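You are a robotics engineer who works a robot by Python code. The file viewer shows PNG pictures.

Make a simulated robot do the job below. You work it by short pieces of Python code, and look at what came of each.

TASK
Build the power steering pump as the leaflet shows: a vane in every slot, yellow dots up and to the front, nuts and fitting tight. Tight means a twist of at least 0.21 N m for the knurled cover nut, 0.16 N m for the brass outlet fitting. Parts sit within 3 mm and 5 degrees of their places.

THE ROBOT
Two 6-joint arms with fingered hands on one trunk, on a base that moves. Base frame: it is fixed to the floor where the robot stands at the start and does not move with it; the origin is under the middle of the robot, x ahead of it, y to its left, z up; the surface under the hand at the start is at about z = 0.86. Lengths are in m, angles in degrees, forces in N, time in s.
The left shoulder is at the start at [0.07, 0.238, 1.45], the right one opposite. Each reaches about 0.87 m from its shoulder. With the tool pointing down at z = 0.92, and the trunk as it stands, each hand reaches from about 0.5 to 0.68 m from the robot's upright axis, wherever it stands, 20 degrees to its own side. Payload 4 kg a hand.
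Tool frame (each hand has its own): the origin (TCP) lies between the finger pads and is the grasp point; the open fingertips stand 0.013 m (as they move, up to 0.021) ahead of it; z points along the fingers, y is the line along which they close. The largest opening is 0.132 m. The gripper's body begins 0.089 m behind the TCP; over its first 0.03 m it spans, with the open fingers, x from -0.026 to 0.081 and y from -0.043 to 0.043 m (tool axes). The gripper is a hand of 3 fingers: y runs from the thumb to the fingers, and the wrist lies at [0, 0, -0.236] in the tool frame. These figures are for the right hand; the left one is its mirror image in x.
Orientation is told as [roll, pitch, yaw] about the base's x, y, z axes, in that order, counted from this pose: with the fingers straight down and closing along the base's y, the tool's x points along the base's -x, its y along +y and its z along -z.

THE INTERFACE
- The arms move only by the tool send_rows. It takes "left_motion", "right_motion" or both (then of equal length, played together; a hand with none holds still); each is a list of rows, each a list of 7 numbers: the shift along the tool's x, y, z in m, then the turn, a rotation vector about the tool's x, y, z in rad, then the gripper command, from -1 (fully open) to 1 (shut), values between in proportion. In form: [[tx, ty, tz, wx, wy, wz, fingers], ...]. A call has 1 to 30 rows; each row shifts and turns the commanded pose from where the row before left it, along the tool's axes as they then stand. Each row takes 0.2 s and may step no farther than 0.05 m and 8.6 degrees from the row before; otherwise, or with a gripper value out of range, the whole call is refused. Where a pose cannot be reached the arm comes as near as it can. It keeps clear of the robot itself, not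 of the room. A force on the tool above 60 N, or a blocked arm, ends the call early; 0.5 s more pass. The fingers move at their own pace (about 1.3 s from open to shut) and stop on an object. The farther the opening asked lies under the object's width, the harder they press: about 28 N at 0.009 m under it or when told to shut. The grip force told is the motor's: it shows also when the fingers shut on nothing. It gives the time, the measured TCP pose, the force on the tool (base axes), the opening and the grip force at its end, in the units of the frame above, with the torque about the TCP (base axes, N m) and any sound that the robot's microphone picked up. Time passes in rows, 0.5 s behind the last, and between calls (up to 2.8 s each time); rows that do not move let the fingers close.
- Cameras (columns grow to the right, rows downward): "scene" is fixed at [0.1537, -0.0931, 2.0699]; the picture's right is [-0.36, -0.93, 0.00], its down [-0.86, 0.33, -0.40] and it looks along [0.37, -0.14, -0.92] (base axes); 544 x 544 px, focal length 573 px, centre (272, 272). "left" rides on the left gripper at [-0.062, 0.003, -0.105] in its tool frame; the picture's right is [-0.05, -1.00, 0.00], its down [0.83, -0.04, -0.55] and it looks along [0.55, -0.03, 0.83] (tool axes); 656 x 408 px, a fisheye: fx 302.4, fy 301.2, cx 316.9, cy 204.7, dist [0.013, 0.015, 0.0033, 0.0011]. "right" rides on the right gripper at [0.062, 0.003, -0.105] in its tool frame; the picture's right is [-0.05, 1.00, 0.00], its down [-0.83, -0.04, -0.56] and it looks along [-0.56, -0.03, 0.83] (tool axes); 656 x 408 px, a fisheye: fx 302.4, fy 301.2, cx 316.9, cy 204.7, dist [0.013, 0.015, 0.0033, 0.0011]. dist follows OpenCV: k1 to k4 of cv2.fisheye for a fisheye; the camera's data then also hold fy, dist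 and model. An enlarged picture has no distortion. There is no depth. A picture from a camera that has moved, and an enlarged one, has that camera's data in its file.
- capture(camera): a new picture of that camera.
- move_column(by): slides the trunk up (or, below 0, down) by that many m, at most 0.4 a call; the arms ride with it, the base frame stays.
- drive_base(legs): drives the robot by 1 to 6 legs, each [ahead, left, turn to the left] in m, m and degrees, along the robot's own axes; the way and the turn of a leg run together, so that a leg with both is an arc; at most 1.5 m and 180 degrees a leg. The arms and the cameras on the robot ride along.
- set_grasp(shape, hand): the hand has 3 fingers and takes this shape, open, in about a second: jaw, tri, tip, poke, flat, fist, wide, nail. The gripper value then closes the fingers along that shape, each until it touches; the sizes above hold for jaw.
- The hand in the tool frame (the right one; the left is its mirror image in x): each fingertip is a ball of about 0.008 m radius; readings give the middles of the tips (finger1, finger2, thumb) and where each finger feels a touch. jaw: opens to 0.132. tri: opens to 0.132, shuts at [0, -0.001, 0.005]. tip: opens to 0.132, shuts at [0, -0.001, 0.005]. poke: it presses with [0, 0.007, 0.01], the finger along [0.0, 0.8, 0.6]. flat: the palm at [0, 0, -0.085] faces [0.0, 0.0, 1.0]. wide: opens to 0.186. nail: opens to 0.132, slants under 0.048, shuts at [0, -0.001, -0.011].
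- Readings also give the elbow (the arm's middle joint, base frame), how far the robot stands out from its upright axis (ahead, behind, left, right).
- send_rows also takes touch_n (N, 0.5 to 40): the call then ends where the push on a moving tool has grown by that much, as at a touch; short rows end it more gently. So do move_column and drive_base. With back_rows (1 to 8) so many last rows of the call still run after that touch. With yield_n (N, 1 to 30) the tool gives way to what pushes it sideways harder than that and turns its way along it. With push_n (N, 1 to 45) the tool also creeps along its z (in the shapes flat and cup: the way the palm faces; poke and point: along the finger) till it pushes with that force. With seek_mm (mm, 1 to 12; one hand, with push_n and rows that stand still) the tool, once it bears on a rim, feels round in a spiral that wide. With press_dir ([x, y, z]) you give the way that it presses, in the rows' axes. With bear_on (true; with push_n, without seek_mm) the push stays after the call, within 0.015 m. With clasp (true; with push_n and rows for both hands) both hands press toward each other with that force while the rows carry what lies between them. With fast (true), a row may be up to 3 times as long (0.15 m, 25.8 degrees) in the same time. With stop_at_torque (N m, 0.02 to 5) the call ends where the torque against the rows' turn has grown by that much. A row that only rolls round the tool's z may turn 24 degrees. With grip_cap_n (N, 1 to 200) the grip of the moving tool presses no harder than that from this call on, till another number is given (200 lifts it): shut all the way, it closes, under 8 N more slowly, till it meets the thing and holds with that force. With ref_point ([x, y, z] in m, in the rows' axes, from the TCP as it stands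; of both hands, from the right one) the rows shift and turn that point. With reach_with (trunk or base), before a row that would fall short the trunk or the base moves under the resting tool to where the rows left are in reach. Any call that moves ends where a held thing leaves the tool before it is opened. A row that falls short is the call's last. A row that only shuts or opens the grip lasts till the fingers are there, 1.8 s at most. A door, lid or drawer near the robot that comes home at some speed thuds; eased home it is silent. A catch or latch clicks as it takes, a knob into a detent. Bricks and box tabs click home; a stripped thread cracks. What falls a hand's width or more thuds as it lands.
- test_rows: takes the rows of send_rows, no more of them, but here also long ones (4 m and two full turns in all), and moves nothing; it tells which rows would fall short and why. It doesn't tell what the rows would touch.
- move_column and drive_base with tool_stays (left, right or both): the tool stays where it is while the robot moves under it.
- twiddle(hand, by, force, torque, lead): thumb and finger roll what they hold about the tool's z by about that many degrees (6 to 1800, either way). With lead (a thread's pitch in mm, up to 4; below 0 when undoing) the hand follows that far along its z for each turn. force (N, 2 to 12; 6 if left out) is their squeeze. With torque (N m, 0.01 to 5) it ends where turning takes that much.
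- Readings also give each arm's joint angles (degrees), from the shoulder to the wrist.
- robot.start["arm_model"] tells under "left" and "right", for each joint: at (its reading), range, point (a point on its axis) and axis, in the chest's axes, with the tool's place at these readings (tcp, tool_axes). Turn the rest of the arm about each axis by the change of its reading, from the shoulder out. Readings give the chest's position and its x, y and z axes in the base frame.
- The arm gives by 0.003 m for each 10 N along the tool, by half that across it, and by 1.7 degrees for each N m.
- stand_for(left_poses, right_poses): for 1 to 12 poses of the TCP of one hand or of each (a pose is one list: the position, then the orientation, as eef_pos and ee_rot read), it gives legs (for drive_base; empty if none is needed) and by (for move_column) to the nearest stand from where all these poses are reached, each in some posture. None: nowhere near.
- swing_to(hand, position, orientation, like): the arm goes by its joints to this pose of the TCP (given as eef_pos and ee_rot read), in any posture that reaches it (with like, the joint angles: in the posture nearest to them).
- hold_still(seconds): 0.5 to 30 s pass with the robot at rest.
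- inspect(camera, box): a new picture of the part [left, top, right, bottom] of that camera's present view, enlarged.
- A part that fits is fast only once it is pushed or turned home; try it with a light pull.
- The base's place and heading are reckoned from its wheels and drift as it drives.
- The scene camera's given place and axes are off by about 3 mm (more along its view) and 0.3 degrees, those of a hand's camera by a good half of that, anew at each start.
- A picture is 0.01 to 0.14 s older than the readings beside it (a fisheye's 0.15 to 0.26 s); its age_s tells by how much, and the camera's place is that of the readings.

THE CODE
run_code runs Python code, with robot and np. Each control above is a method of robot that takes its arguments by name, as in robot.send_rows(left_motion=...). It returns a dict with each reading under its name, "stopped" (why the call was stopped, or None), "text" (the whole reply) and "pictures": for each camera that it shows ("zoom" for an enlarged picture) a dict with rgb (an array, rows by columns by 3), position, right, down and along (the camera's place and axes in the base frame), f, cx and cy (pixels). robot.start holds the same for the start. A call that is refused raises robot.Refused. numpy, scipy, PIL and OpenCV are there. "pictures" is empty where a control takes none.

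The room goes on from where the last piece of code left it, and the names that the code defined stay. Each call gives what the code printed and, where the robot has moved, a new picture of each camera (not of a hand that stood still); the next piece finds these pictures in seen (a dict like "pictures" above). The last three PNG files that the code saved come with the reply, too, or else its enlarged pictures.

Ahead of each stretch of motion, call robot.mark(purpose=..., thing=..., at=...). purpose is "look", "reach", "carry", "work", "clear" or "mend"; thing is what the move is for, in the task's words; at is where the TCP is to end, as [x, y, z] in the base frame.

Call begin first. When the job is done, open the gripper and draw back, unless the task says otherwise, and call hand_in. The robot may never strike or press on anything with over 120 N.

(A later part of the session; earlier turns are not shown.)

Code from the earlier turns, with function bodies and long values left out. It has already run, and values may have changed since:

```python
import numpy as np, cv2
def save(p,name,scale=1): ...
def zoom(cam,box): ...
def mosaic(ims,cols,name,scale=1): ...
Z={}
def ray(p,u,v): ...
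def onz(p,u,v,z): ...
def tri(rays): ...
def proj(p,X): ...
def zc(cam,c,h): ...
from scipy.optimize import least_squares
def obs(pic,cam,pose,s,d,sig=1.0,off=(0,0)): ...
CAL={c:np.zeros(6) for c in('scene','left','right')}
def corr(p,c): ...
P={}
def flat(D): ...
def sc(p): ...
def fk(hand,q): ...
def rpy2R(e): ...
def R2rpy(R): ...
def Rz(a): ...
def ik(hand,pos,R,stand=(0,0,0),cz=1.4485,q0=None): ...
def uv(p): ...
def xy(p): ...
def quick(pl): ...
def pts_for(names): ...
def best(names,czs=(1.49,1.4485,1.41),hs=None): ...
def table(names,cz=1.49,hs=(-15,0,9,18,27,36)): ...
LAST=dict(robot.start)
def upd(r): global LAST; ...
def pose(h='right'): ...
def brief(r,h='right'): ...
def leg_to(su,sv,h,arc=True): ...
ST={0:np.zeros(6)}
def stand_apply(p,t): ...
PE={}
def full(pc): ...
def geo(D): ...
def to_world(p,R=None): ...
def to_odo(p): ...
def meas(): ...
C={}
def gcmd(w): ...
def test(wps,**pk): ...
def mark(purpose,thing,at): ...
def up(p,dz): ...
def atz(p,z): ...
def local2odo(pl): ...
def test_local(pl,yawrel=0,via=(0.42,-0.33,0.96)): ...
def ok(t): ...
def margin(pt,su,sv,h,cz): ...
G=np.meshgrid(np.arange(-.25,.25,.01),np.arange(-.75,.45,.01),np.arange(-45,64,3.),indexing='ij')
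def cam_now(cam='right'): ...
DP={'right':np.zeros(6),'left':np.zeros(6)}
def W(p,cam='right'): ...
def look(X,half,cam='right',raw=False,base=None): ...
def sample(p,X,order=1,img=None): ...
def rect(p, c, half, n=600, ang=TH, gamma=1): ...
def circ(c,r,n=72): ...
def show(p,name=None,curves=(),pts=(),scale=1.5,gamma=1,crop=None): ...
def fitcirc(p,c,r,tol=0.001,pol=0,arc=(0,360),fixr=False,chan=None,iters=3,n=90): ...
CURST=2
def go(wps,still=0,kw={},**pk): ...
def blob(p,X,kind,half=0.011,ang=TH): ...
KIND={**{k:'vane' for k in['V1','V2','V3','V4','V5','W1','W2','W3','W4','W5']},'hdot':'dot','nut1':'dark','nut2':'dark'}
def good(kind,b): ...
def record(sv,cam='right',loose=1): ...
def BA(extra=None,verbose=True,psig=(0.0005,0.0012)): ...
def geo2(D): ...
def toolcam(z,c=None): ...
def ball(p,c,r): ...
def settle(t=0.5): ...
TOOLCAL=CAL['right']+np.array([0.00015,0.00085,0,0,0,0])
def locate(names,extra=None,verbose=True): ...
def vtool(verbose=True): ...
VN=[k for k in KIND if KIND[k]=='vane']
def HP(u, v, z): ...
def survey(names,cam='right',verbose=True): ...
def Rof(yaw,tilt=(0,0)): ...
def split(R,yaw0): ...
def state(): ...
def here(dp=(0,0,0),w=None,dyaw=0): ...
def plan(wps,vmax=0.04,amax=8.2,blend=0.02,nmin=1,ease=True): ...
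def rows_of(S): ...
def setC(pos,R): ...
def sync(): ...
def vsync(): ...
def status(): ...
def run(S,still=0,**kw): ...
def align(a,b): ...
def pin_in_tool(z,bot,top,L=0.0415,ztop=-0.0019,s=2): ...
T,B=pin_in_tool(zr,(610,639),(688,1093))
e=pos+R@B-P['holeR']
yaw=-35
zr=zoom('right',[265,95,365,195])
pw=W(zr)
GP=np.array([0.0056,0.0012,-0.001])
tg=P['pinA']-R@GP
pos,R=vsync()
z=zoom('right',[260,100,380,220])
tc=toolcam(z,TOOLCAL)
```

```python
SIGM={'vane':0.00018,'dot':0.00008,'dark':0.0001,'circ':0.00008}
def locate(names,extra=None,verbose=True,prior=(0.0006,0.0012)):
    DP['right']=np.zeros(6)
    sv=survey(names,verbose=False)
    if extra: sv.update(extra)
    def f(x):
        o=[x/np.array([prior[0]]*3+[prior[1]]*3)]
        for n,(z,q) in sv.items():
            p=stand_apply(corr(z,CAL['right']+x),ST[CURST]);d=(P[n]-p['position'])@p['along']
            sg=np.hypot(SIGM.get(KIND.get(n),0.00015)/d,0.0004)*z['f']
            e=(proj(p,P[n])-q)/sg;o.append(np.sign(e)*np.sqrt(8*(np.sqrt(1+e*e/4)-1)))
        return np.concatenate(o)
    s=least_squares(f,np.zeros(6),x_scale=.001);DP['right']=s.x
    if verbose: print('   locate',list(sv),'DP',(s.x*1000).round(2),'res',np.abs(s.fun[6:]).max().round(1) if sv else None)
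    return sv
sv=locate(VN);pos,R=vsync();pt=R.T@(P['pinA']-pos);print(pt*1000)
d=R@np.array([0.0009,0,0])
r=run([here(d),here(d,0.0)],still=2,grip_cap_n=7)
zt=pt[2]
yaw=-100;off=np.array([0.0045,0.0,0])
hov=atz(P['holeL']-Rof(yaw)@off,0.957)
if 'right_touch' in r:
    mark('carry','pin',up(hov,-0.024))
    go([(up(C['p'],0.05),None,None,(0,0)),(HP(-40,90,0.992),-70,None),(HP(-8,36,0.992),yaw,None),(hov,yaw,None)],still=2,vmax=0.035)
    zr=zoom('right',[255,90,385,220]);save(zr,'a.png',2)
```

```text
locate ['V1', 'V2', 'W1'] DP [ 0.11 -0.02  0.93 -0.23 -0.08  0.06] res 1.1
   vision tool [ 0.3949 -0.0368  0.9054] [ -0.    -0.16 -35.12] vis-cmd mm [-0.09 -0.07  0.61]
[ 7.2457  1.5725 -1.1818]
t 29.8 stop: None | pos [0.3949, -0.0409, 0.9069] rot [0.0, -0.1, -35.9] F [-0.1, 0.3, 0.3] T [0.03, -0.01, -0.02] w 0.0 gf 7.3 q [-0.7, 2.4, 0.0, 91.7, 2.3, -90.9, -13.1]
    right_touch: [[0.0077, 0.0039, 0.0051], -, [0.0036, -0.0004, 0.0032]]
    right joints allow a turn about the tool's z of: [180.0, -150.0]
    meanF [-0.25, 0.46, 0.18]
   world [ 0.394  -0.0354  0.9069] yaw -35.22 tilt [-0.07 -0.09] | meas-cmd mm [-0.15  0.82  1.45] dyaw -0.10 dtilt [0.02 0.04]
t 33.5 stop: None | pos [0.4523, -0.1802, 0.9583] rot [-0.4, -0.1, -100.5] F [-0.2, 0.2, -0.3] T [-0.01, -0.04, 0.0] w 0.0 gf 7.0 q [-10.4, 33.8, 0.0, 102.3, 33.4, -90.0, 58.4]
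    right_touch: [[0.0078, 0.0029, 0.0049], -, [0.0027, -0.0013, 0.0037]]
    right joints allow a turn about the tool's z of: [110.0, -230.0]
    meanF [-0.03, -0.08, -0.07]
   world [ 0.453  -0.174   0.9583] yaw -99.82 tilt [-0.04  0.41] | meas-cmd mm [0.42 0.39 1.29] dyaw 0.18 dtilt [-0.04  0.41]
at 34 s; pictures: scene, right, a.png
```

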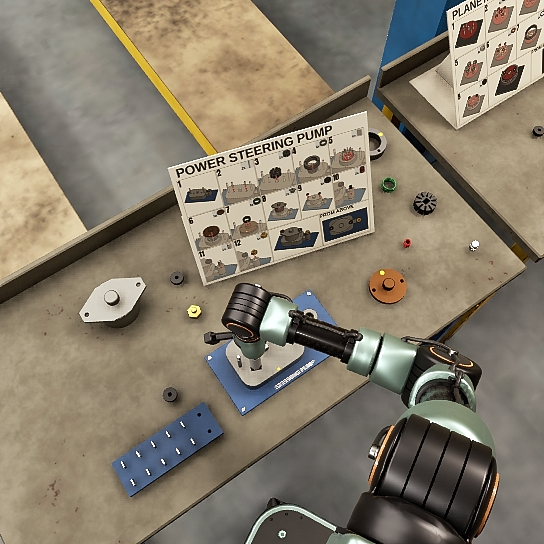

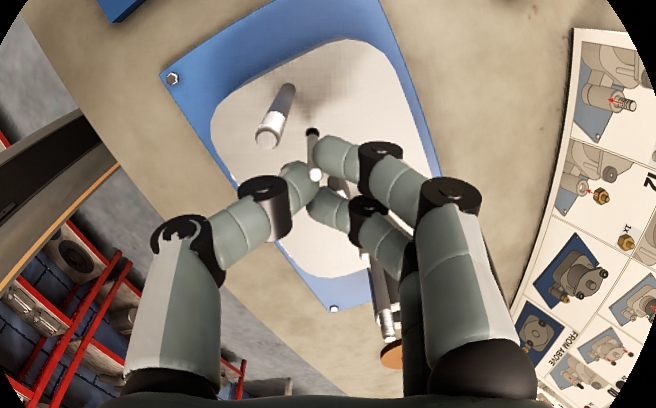

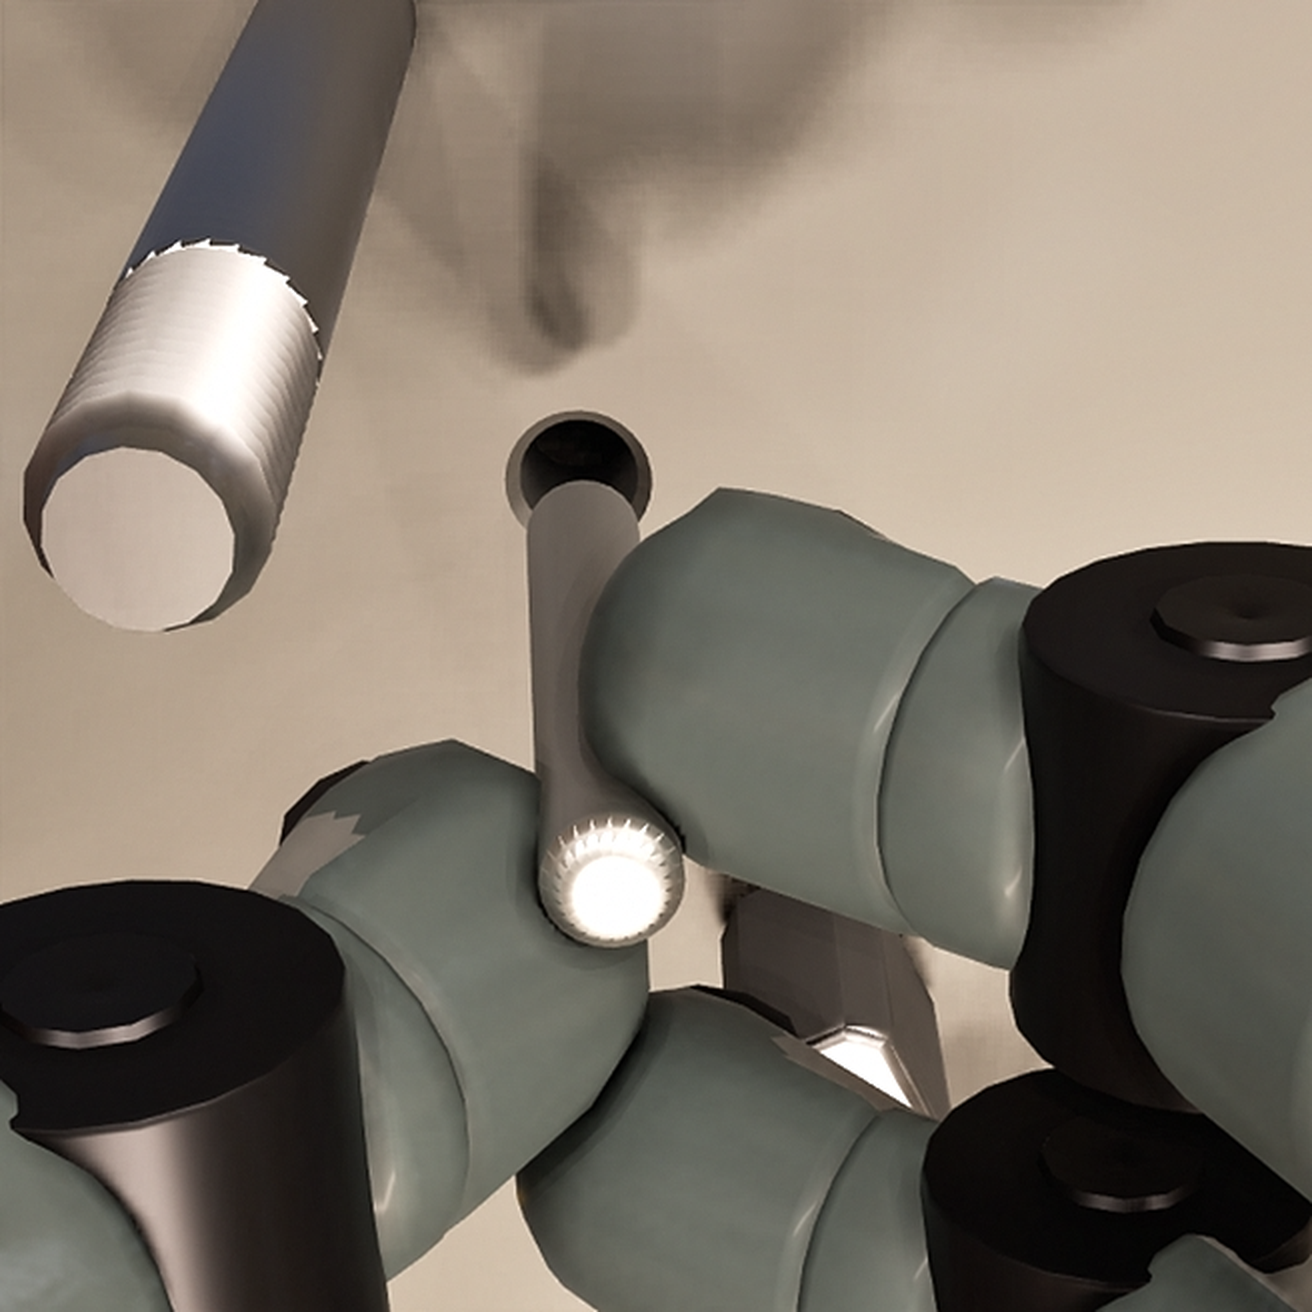

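```python
zb=look(P['bNL'],0.012,raw=True);zb2=look(P['bNR'],0.012,raw=True)
mosaic([show(W(zb),None,pts=[P['bNL']],scale=1),show(W(zb2),None,pts=[P['bNR']],scale=1)],2,'a.png')
sv=locate(['holeL','hdot'],extra={'studL':(zr,np.array([139,539])/2)});pos,R=vtool()
T,B=pin_in_tool(zr,(584,533),(615,893),ztop=-0.0005);print(T*1000,B*1000)
print('bottom rel hole',(pos+R@B-P['holeL'])*1000)
```

```text
locate ['holeL', 'studL'] DP [2.11 0.06 0.34 0.09 0.81 0.14] res 0.9
   vision tool [ 0.4543 -0.1742  0.9557] [ -0.28   0.   -99.88] vis-cmd mm [ 1.75  0.23 -1.28]
[ 4.9158  0.7452 -0.5   ] [ 4.3655 -1.0039 40.9595]
bottom rel hole [0.5284 0.3057 8.6964]
at 34 s; pictures: a.png
```

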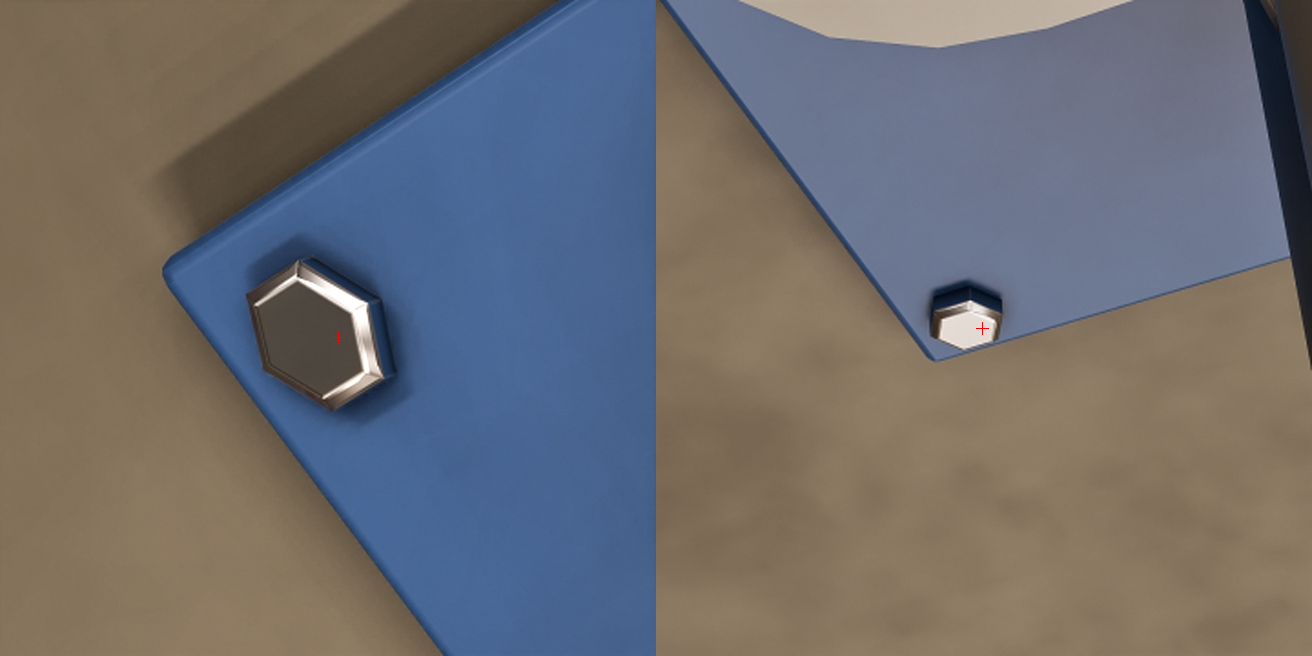

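```python
sv.update(bNL=(zb,np.array([310,340.])),bNR=(zb2,np.array([311,331.])))
ps=record(sv);s,SD=BA(geo2);DP['right']=PE[ps];print(TOOLCAL*1000)
TH=float(np.degrees(np.arctan2(*(P['studL']-P['studR'])[[1,0]]))-90)
pos,R=vsync();print('bottom rel hole',(pos+R@B-P['holeL'])*1000)
R2=align(R@(B-T),[0,0,-1])@R;y2,t2=split(R2,C['yaw'])
tg=up(P['holeL'],0.003)-R2@B;print(tg,y2,t2)
go([(up(tg,0.003),y2,None,t2),(tg,)],vmax=0.005,amax=3,still=2)
zr=zoom('right',[255,90,385,220]);save(zr,'a.png',2)
```

```text
scene [ 1.12  0.26  0.19 -2.12  4.44 -0.36] sd [1.96 2.   1.62 1.66 1.63 1.49]
left [-1.51 -0.25  0.26  0.43 -0.65  2.07] sd [0.83 0.92 1.02 1.74 1.48 1.6 ]
right [ 1.5  -0.01 -0.58 -2.53  1.53  0.8 ] sd [0.38 0.65 0.9  0.96 1.21 1.4 ]
l0 [-0.26 -0.04  0.03  0.1  -0.15  0.48]
p11 [-0.09 -0.22  0.03 -0.81 -0.79 -0.28]
p12 [ 0.25  0.33 -0.27  0.32  0.64 -0.08]
p13 [ 0.35 -0.15  0.36  0.38  0.07  0.27]
r0 [-0.24  0.09 -0.1  -0.41  0.17  0.11]
r1 [-0.65  0.06 -0.31 -0.41  0.97  0.53]
r2 [ 3.88 -1.76 -0.06  0.97  0.46  0.61]
stand 1 [ 3.44  4.1   0.01  0.06  0.03 10.36]
stand 2 [ 1.58  6.19 -0.04 -0.19 -0.09 12.18]
s 0.64 []; r0 0.72 []; l0 0.58 []; r1 0.75 []; r2 0.72 []; p11 0.30 []; p12 0.56 []; p13 0.23 []; 
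[-0.1121  0.6834 -0.6158 -3.235   1.385   0.1926]
   vision tool [ 0.4541 -0.1736  0.9555] [ -0.31   0.04 -99.95] vis-cmd mm [ 1.53  0.8  -1.45]
bottom rel hole [0.4942 0.1772 8.3301]
[ 0.4516 -0.1739  0.9502] -99.94893179706878 [ 0.3313 -2.5105]
t 34.4 stop: None | pos [0.4491, -0.1809, 0.9519] rot [2.7, 0.6, -100.7] F [-1.1, -0.7, 0.2] T [0.01, 0.0, -0.03] w 0.0 gf 6.6 q [-12.8, 32.8, 0.0, 104.2, 29.8, -87.2, 59.3]
    right_touch: [[0.0077, 0.0035, 0.0047], -, [0.0032, -0.0009, 0.0036]]
    right joints allow a turn about the tool's z of: [110.0, -230.0]
    meanF [0.11, -0.02, -0.29]
   world [ 0.4504 -0.1747  0.9519] yaw -100.02 tilt [ 0.11 -2.77] | meas-cmd mm [-1.19 -0.76  1.68] dyaw -0.07 dtilt [-0.22 -0.26]
at 34 s; pictures: scene, right, a.png
```

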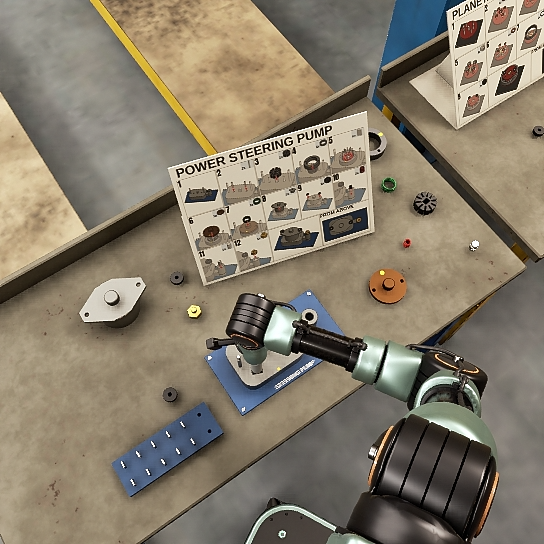

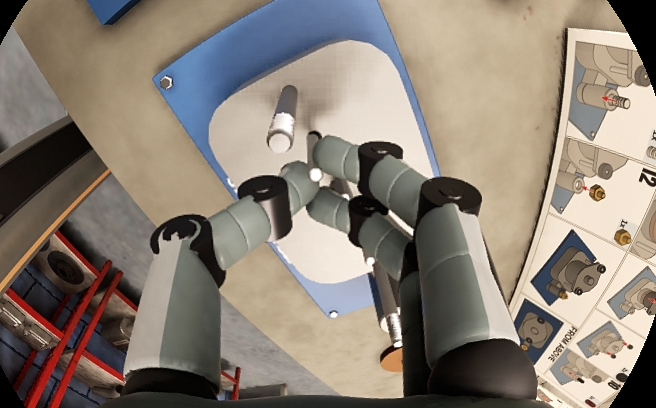

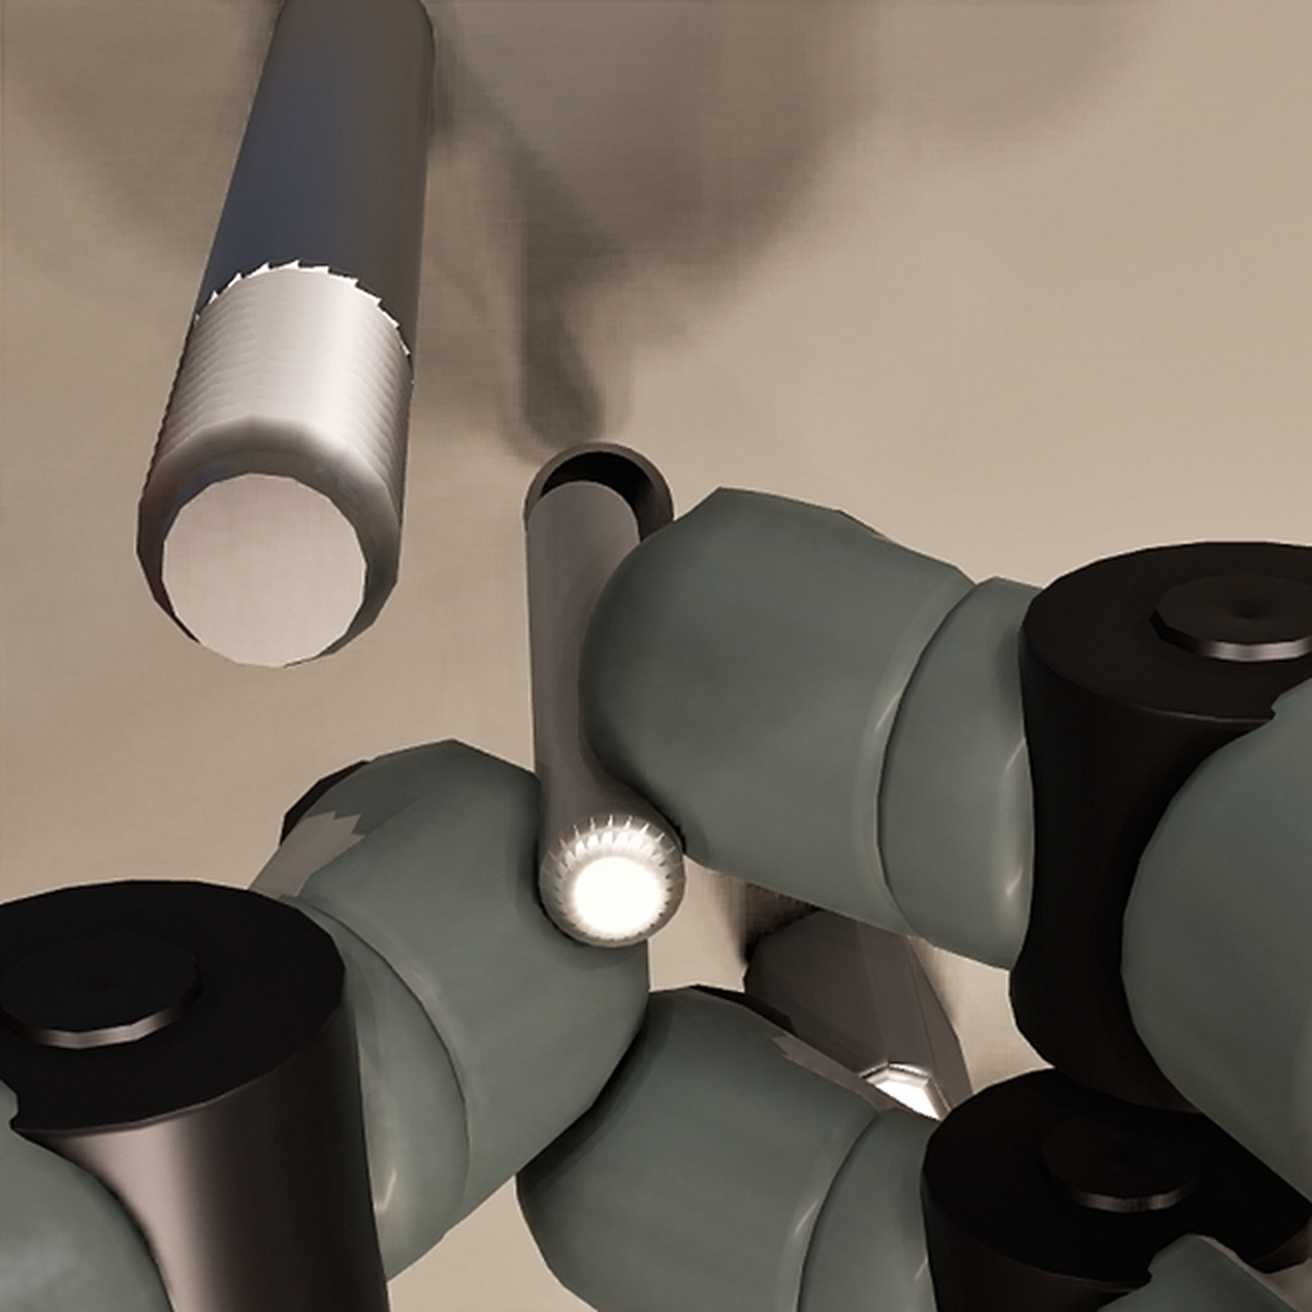

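```python
sv=locate(['hdot'],extra={'studL':(zr,np.array([263,570])/2),'holeL':(zr,np.array([600,514])/2)});pos,R=vsync()
e=pos+R@B-P['holeL'];print('bottom rel hole',e*1000)
if np.linalg.norm(e[:2])<0.0015:
    p1=C['p']-np.array([e[0]*.85,e[1]*.85,0.0015])
    mark('work','pin',up(p1,-0.014))
    r=go([(p1,),(up(p1,-0.017),)],vmax=0.002,blend=.0005,kw=dict(touch_n=3.5),ease=False)
    r=settle();DP['right']*=0
    pos,R=vtool();print('bottom rel hole',(pos+R@B-P['holeL'])*1000)
    zr=zoom('right',[255,90,385,220]);save(zr,'a.png',1.5)
```

```text
locate ['studL', 'holeL'] DP [-0.02  0.07  0.41  0.23 -1.03 -0.3 ] res 2.1
   vision tool [ 0.4506 -0.1737  0.95  ] [  2.76   0.68 -99.97] vis-cmd mm [-1.07  0.29 -0.13]
bottom rel hole [-0.8414  0.1826  2.8669]
t 36.8 stop: None | pos [0.4509, -0.1799, 0.9348] rot [2.7, 0.6, -100.7] F [-0.3, -0.7, 2.4] T [0.02, -0.02, 0.01] w 0.0 gf 7.4 q [-12.2, 30.7, 0.0, 100.9, 28.0, -85.1, 57.3]
    right_touch: [[0.0076, 0.0035, 0.0053], -, [0.0034, -0.0007, 0.0043]]
    right joints allow a turn about the tool's z of: [110.0, -230.0]
   world [ 0.4522 -0.1737  0.9348] yaw -100.02 tilt [ 0.11 -2.77] | meas-cmd mm [0.96 0.12 3.21] dyaw -0.03 dtilt [-0.08  0.06]
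t 37.3 stop: None | pos [0.451, -0.1799, 0.9348] rot [2.7, 0.7, -100.7] F [-1.3, -0.2, 2.8] T [0.02, 0.01, 0.01] w 0.0 gf 7.2 q [-12.2, 30.7, 0.0, 100.9, 28.0, -85.1, 57.3]
    right_touch: [[0.0076, 0.0038, 0.0039], -, [0.0027, -0.0011, 0.0029]]
   tips [[0.0121, 0.0081, 0.0049], [-0.0123, 0.0033, 0.0033], [0.0, -0.0058, 0.003]]
   world [ 0.4523 -0.1737  0.9348] yaw -100.02 tilt [ 0.21 -2.79] | meas-cmd mm [1.06 0.13 3.21] dyaw -0.03 dtilt [0.02 0.05]
   vision tool [ 0.4527 -0.1743  0.9331] [  2.77   0.71 -99.81] vis-cmd mm [ 1.47 -0.51  1.57]
bottom rel hole [  1.3424  -0.4562 -14.0586]
at 37 s; pictures: scene, right, a.png
```

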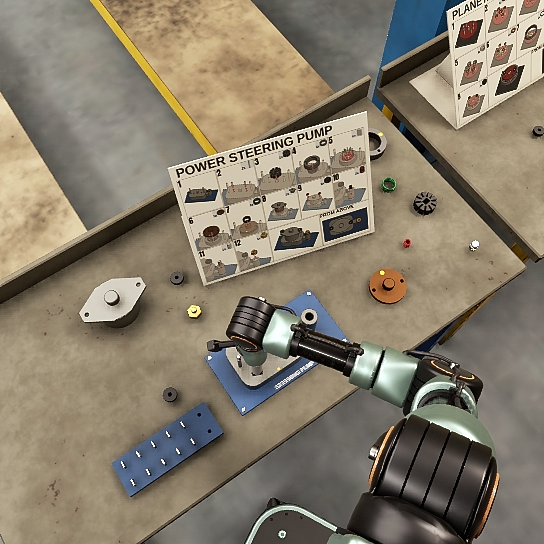

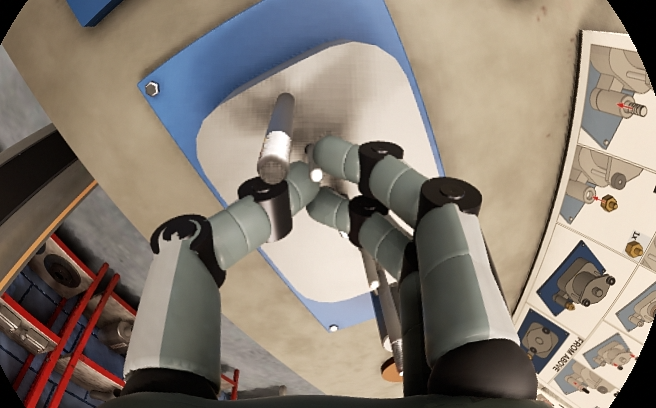

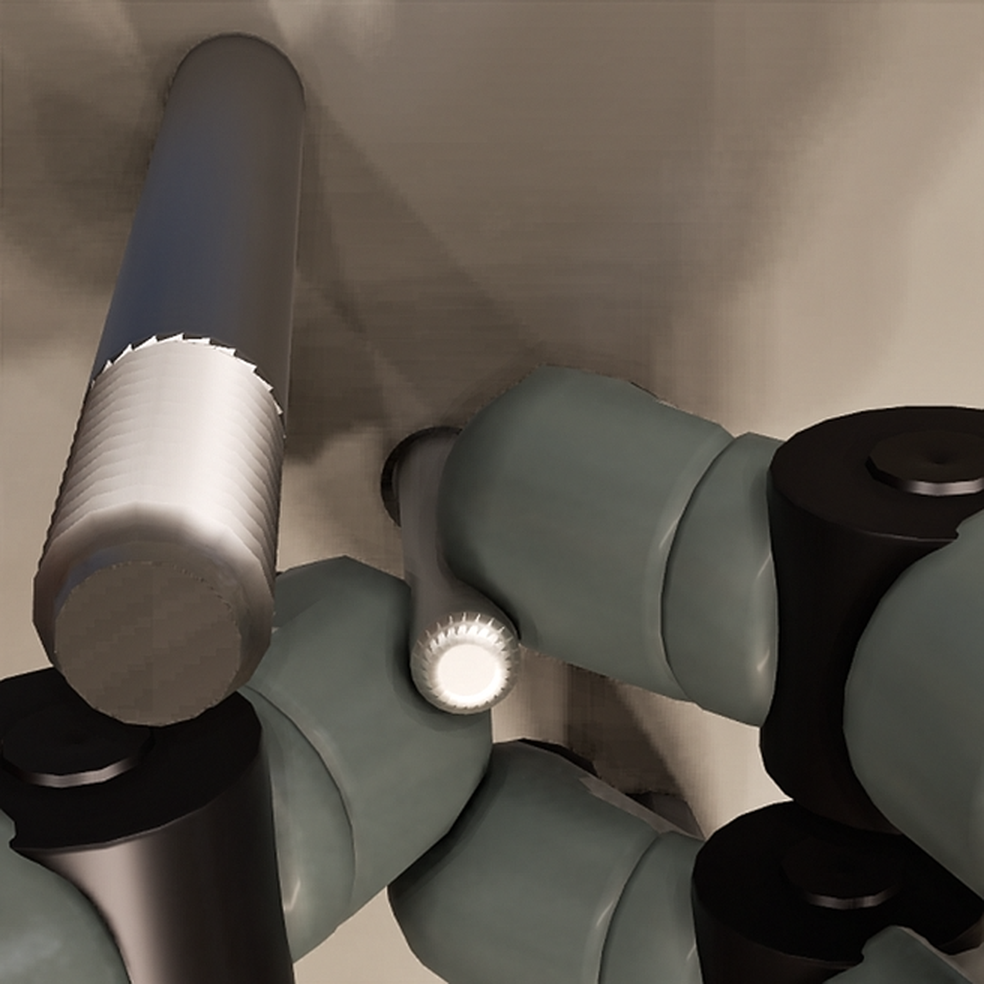

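```python
sync()
mark('clear','pin',up(C['p'],0.07))
run([here(dp=(0,0,0.0005),w=0.006)])
go([(up(C['p'],0.04),),(up(C['p'],0.075),None,None,(0,0))])
zs=look(P['rotor'],0.05,'scene')
zs2=look(P['shaft'],0.05,'scene')
mosaic([rect(zs,P['rotor'],0.03,600,gamma=.6),rect(W(Z['s1_h'],'scene'),P['shaft'],0.03,600)],2,'a.png')
save(zs2,'b.png',1.5)
print(P['rotor'],P['shaft'])
```

```text
t 38.6 stop: None | pos [0.451, -0.1804, 0.9345] rot [2.7, 0.6, -100.7] F [-0.4, 0.4, 0.0] T [-0.01, 0.05, -0.01] w 0.0072 gf 0.0 q [-12.3, 30.8, 0.0, 101.0, 28.1, -85.0, 57.3]
    right joints allow a turn about the tool's z of: [110.0, -230.0]
   world [ 0.4523 -0.1742  0.9345] yaw -100.02 tilt [ 0.11 -2.77] | meas-cmd mm [ 0.01 -0.5  -0.8 ] dyaw 0.00 dtilt [-0.1   0.02]
t 39.7 stop: None | pos [0.449, -0.1797, 1.0095] rot [-0.2, 0.1, -100.6] F [-0.4, -0.7, 0.3] T [-0.02, 0.02, 0.0] w 0.0056 gf 0.0 q [-11.5, 41.2, 0.0, 111.0, 40.5, -94.3, 65.3]
    right joints allow a turn about the tool's z of: [100.0, -230.0]
   world [ 0.4503 -0.1735  1.0095] yaw -99.90 tilt [0.12 0.17] | meas-cmd mm [-2.01  0.19 -0.8 ] dyaw 0.12 dtilt [0.12 0.17]
[ 0.6698 -0.6954  0.8794] [ 0.461  -0.2029  0.9265]
at 40 s; pictures: scene, right, a.png, b.png
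```

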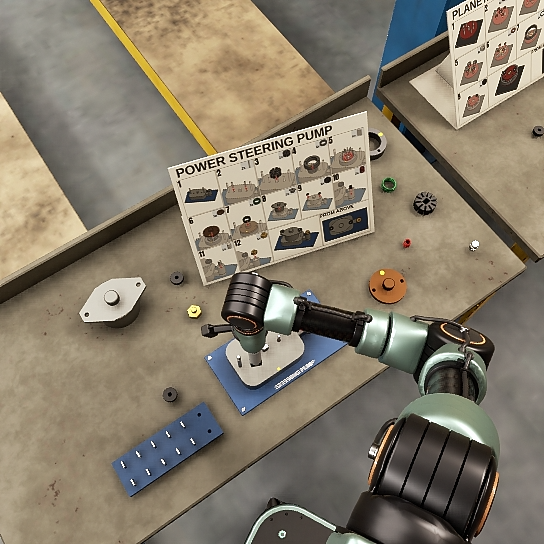

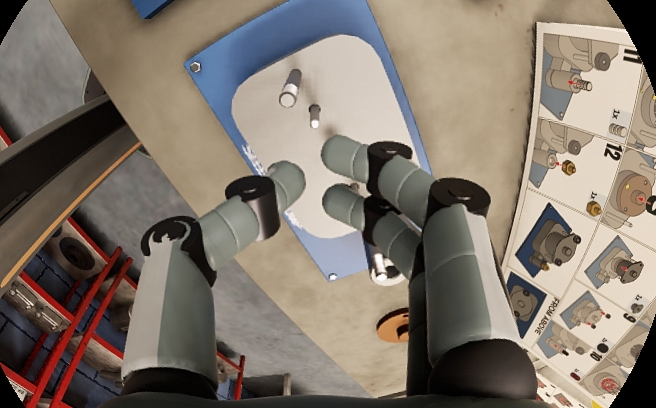

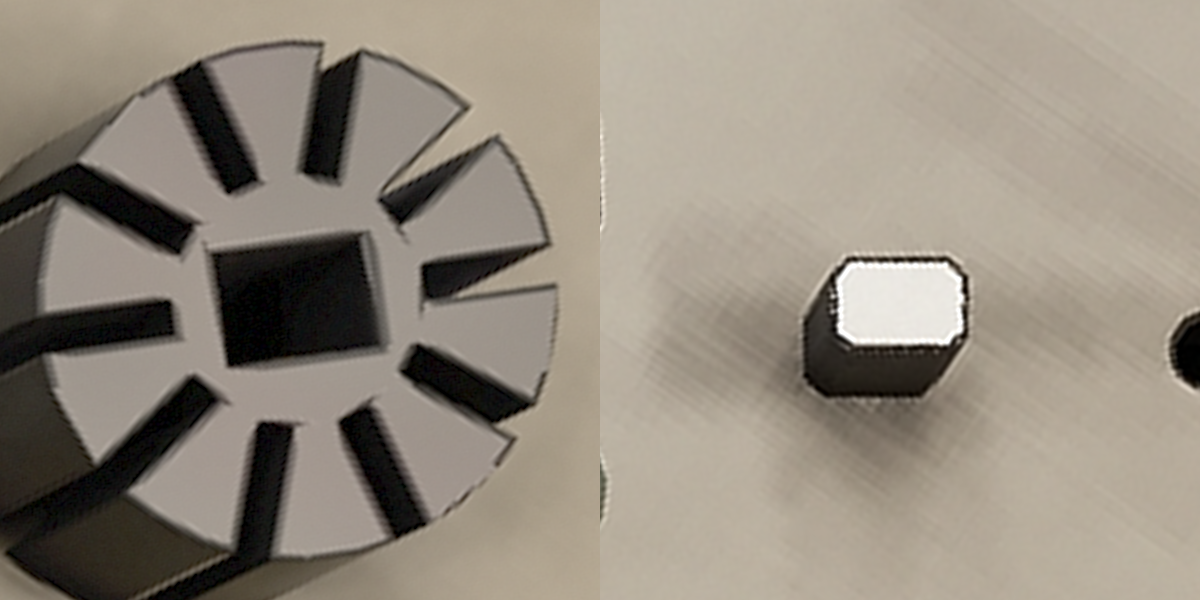

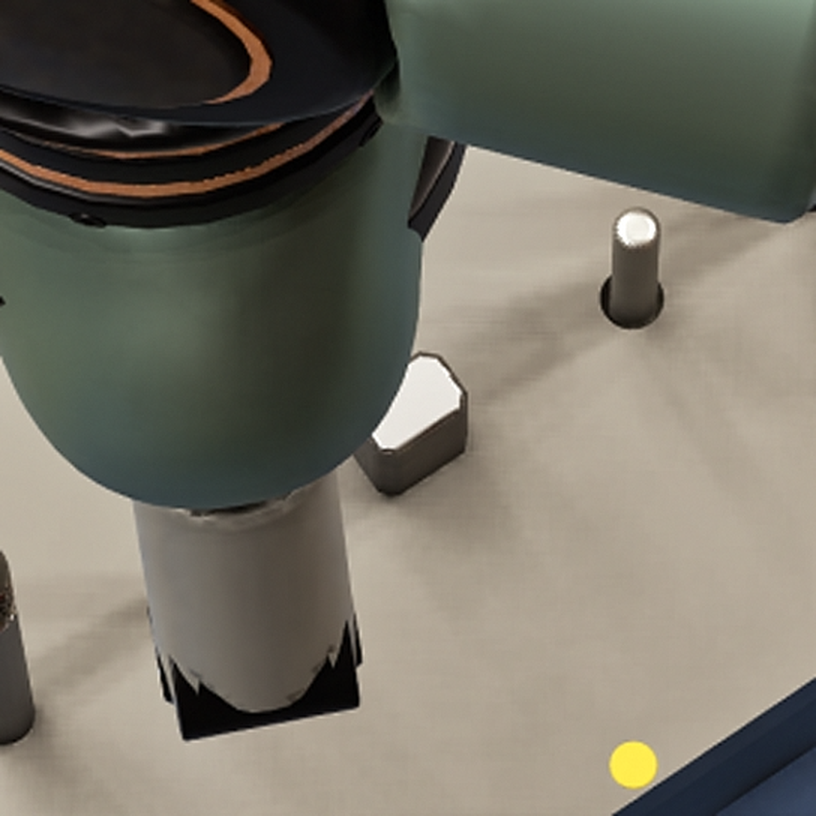

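```python
def search(pts,cz=1.4885,top=6,near=None,lam=10):
    M=np.minimum.reduce([margin(np.array(p),*G,cz) for p in pts]);Sx=M.copy()
    if near is not None: Sx=np.minimum(M,8)-lam*np.hypot(np.hypot(G[0]-near[0],G[1]-near[1]),(G[2]-near[2])/120)
    for h in range(0,64,9):
        m=np.where(np.abs(G[2]-h)<1.6,Sx,-99);i=np.unravel_index(m.argmax(),m.shape)
        st=[float(round(g[i],2)) for g in G]
        print(st,'margins',[round(float(margin(np.array(p),*[np.array(v) for v in st],cz)),1) for p in pts])
def U(n,z): return np.r_[uv(P[n])[:2],z]
search([U('rotor',.876),U('rotor',.92),U('shaft',.92),U('shaft',.975)])
```

```text
[0.23, -0.1, 0.0] margins [-8.6, 3.6, -3.2, -8.4]
[0.24, -0.11, 9.0] margins [-4.1, -3.2, 0.9, -2.9]
[0.1, -0.18, 18.0] margins [-2.1, -2.5, 1.0, -1.7]
[-0.05, -0.31, 27.0] margins [0.9, 1.2, 2.1, 0.8]
[-0.16, -0.49, 36.0] margins [5.0, 7.9, 6.2, 5.0]
[-0.19, -0.55, 45.0] margins [5.6, 3.5, 5.9, 14.4]
[-0.22, -0.59, 54.0] margins [0.7, -0.4, 0.3, 13.9]
[-0.11, -0.43, 63.0] margins [0.5, -0.6, 27.9, 20.2]
at 40 s; pictures: none, as the robot has not moved
```

```python
def leg_to(su,sv,h):
    x,y,hd=LAST['robot x, y, heading'];t=to_odo(xy([su,sv]));dh=h+TH-np.degrees(ST[CURST][5])-hd
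    d=Rz(-hd)@(t-[x,y,0])
    if abs(dh)>0.01:
        a=np.radians(dh)/2;d=Rz(-dh/2)@d*a/np.sin(a)
    return [round(float(d[0]),4),round(float(d[1]),4),round(float(dh),2)]
def drive(su,sv,h,legs=None,**kw):
    global CURST
    L=legs or [leg_to(su,sv,h)];print('leg',L)
    r=upd(robot.drive_base(legs=L,**kw));brief(r);print(r['robot x, y, heading'])
    ST[CURST+1]=ST[CURST].copy();CURST+=1;DP['right']=np.zeros(6)
    settle();sync()
def fitstand(sv,prior=(0.02,0.02)):
    t0=ST[CURST].copy()
    def f(x):
        t=t0+[x[0],x[1],0,0,0,x[2]];o=[x[:3]/np.array([prior[0]]*2+[prior[1]]),x[3:]/np.array([.0005]*3+[.001]*3)]
        for n,(z,q) in sv.items():
            p=stand_apply(corr(z,CAL['right']+x[3:]),t);d=(P[n]-p['position'])@p['along']
            e=(proj(p,P[n])-q)/(np.hypot(0.0002/d,0.0005)*z['f']);o.append(np.sign(e)*np.sqrt(8*(np.sqrt(1+e*e/4)-1)))
        return np.concatenate(o)
    s=least_squares(f,np.zeros(9),x_scale=.001);x=s.x
    ST[CURST]=t0+[x[0],x[1],0,0,0,x[2]];DP['right']=x[3:]
    print('stand',list(sv),(ST[CURST]*1000).round(2),'DP',(x[3:]*1000).round(2),'res',np.abs(s.fun[9:]).round(1));sync()
mark('reach','rotor',P['rotor'])
drive(-0.165,-0.505,39)
b=cam_now();show(W(b),'a.png',pts=[P[k] for k in['hdot','valve','bNR','bFR','pdot','pboss','red','spool','rotor','studR']],scale=2);
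```

```text
leg [[-0.2685, -0.3061, 10.24]]
t 42.8 stop: None | pos [0.4866, -0.4975, 1.0112] rot [-0.2, 0.1, -90.6] F [-0.7, -0.1, 0.0] T [-0.04, -0.01, -0.01] w 0.0056 gf 0.1 q [-11.5, 41.3, 0.0, 110.8, 40.6, -94.2, 65.2]
[-0.0533, -0.5289, 51.0]
t 43.3 stop: None | pos [0.4864, -0.4955, 1.0095] rot [-0.2, 0.0, -90.6] F [-0.5, 0.1, 0.3] T [-0.01, 0.04, -0.03] w 0.0056 gf 0.1 q [-11.5, 41.2, 0.0, 110.8, 40.6, -94.2, 65.2]
   tips [[0.0116, 0.0112, 0.0056], [-0.0119, 0.0109, 0.0052], [0.0004, -0.0128, 0.0036]]
   world [ 0.4916 -0.4888  1.0095] yaw -89.90 tilt [-0.01  0.19] | meas-cmd mm [  39.23 -315.13   -0.74] dyaw 10.12 dtilt [-0.01  0.19]
at 43 s; pictures: scene, right, left, a.png
```

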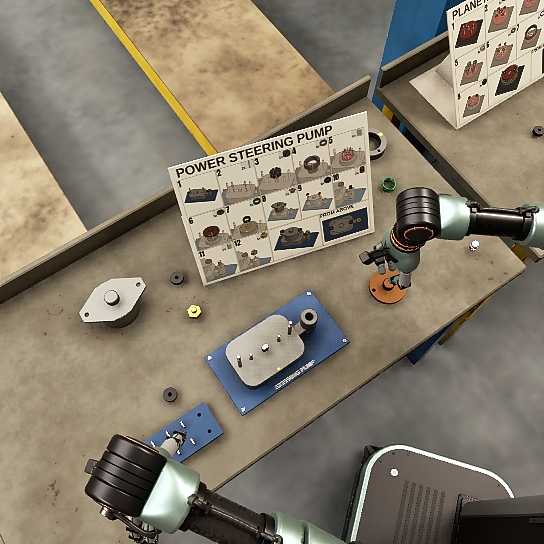

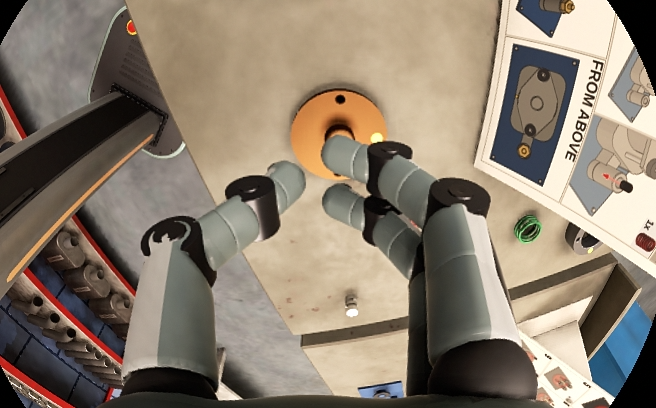

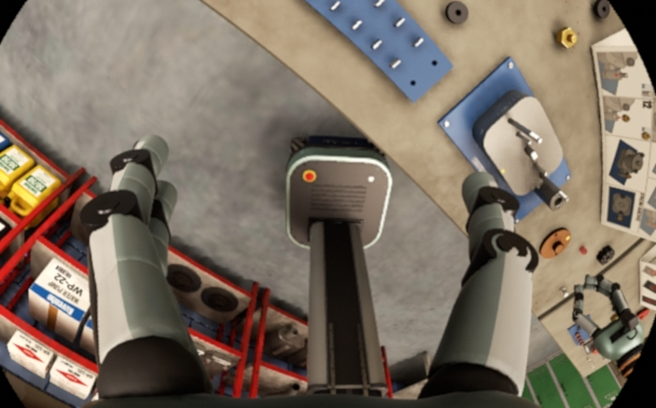

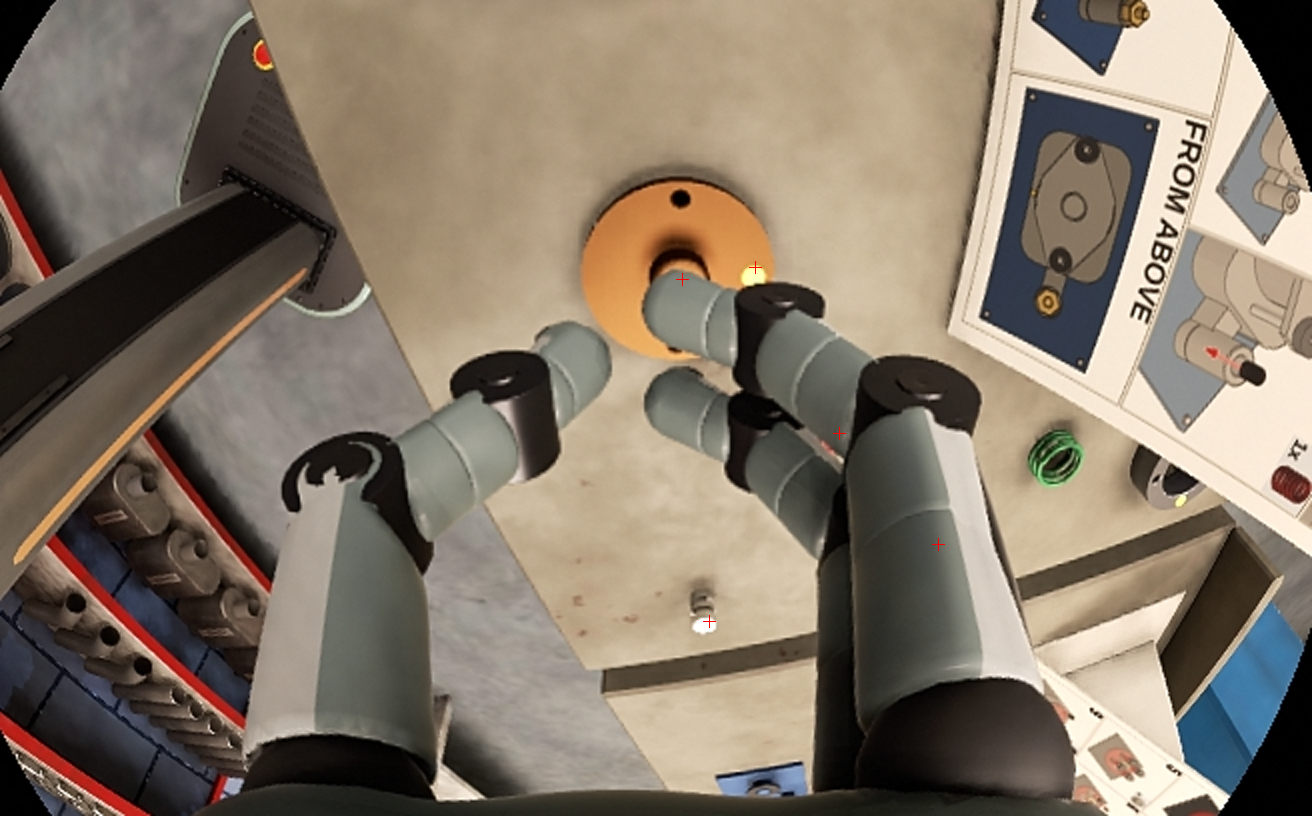

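```python
Z['r4_p']=look(P['pboss'],0.045,raw=True);Z['r4_s']=look(P['spool'],0.025,raw=True);Z['r4_g']=zoom('right',[505,200,615,270]);Z['l4_h']=zoom('left',[430,45,590,215])
mosaic([Z['r4_p']['rgb'],Z['r4_s']['rgb']],2,'a.png');save(Z['r4_g'],'b.png',2);save(Z['l4_h'],'c.png',2)
svl=survey(VN+['nut1','nut2'],cam='left')
```

```text
at 43 s; pictures: a.png, b.png, c.png
```

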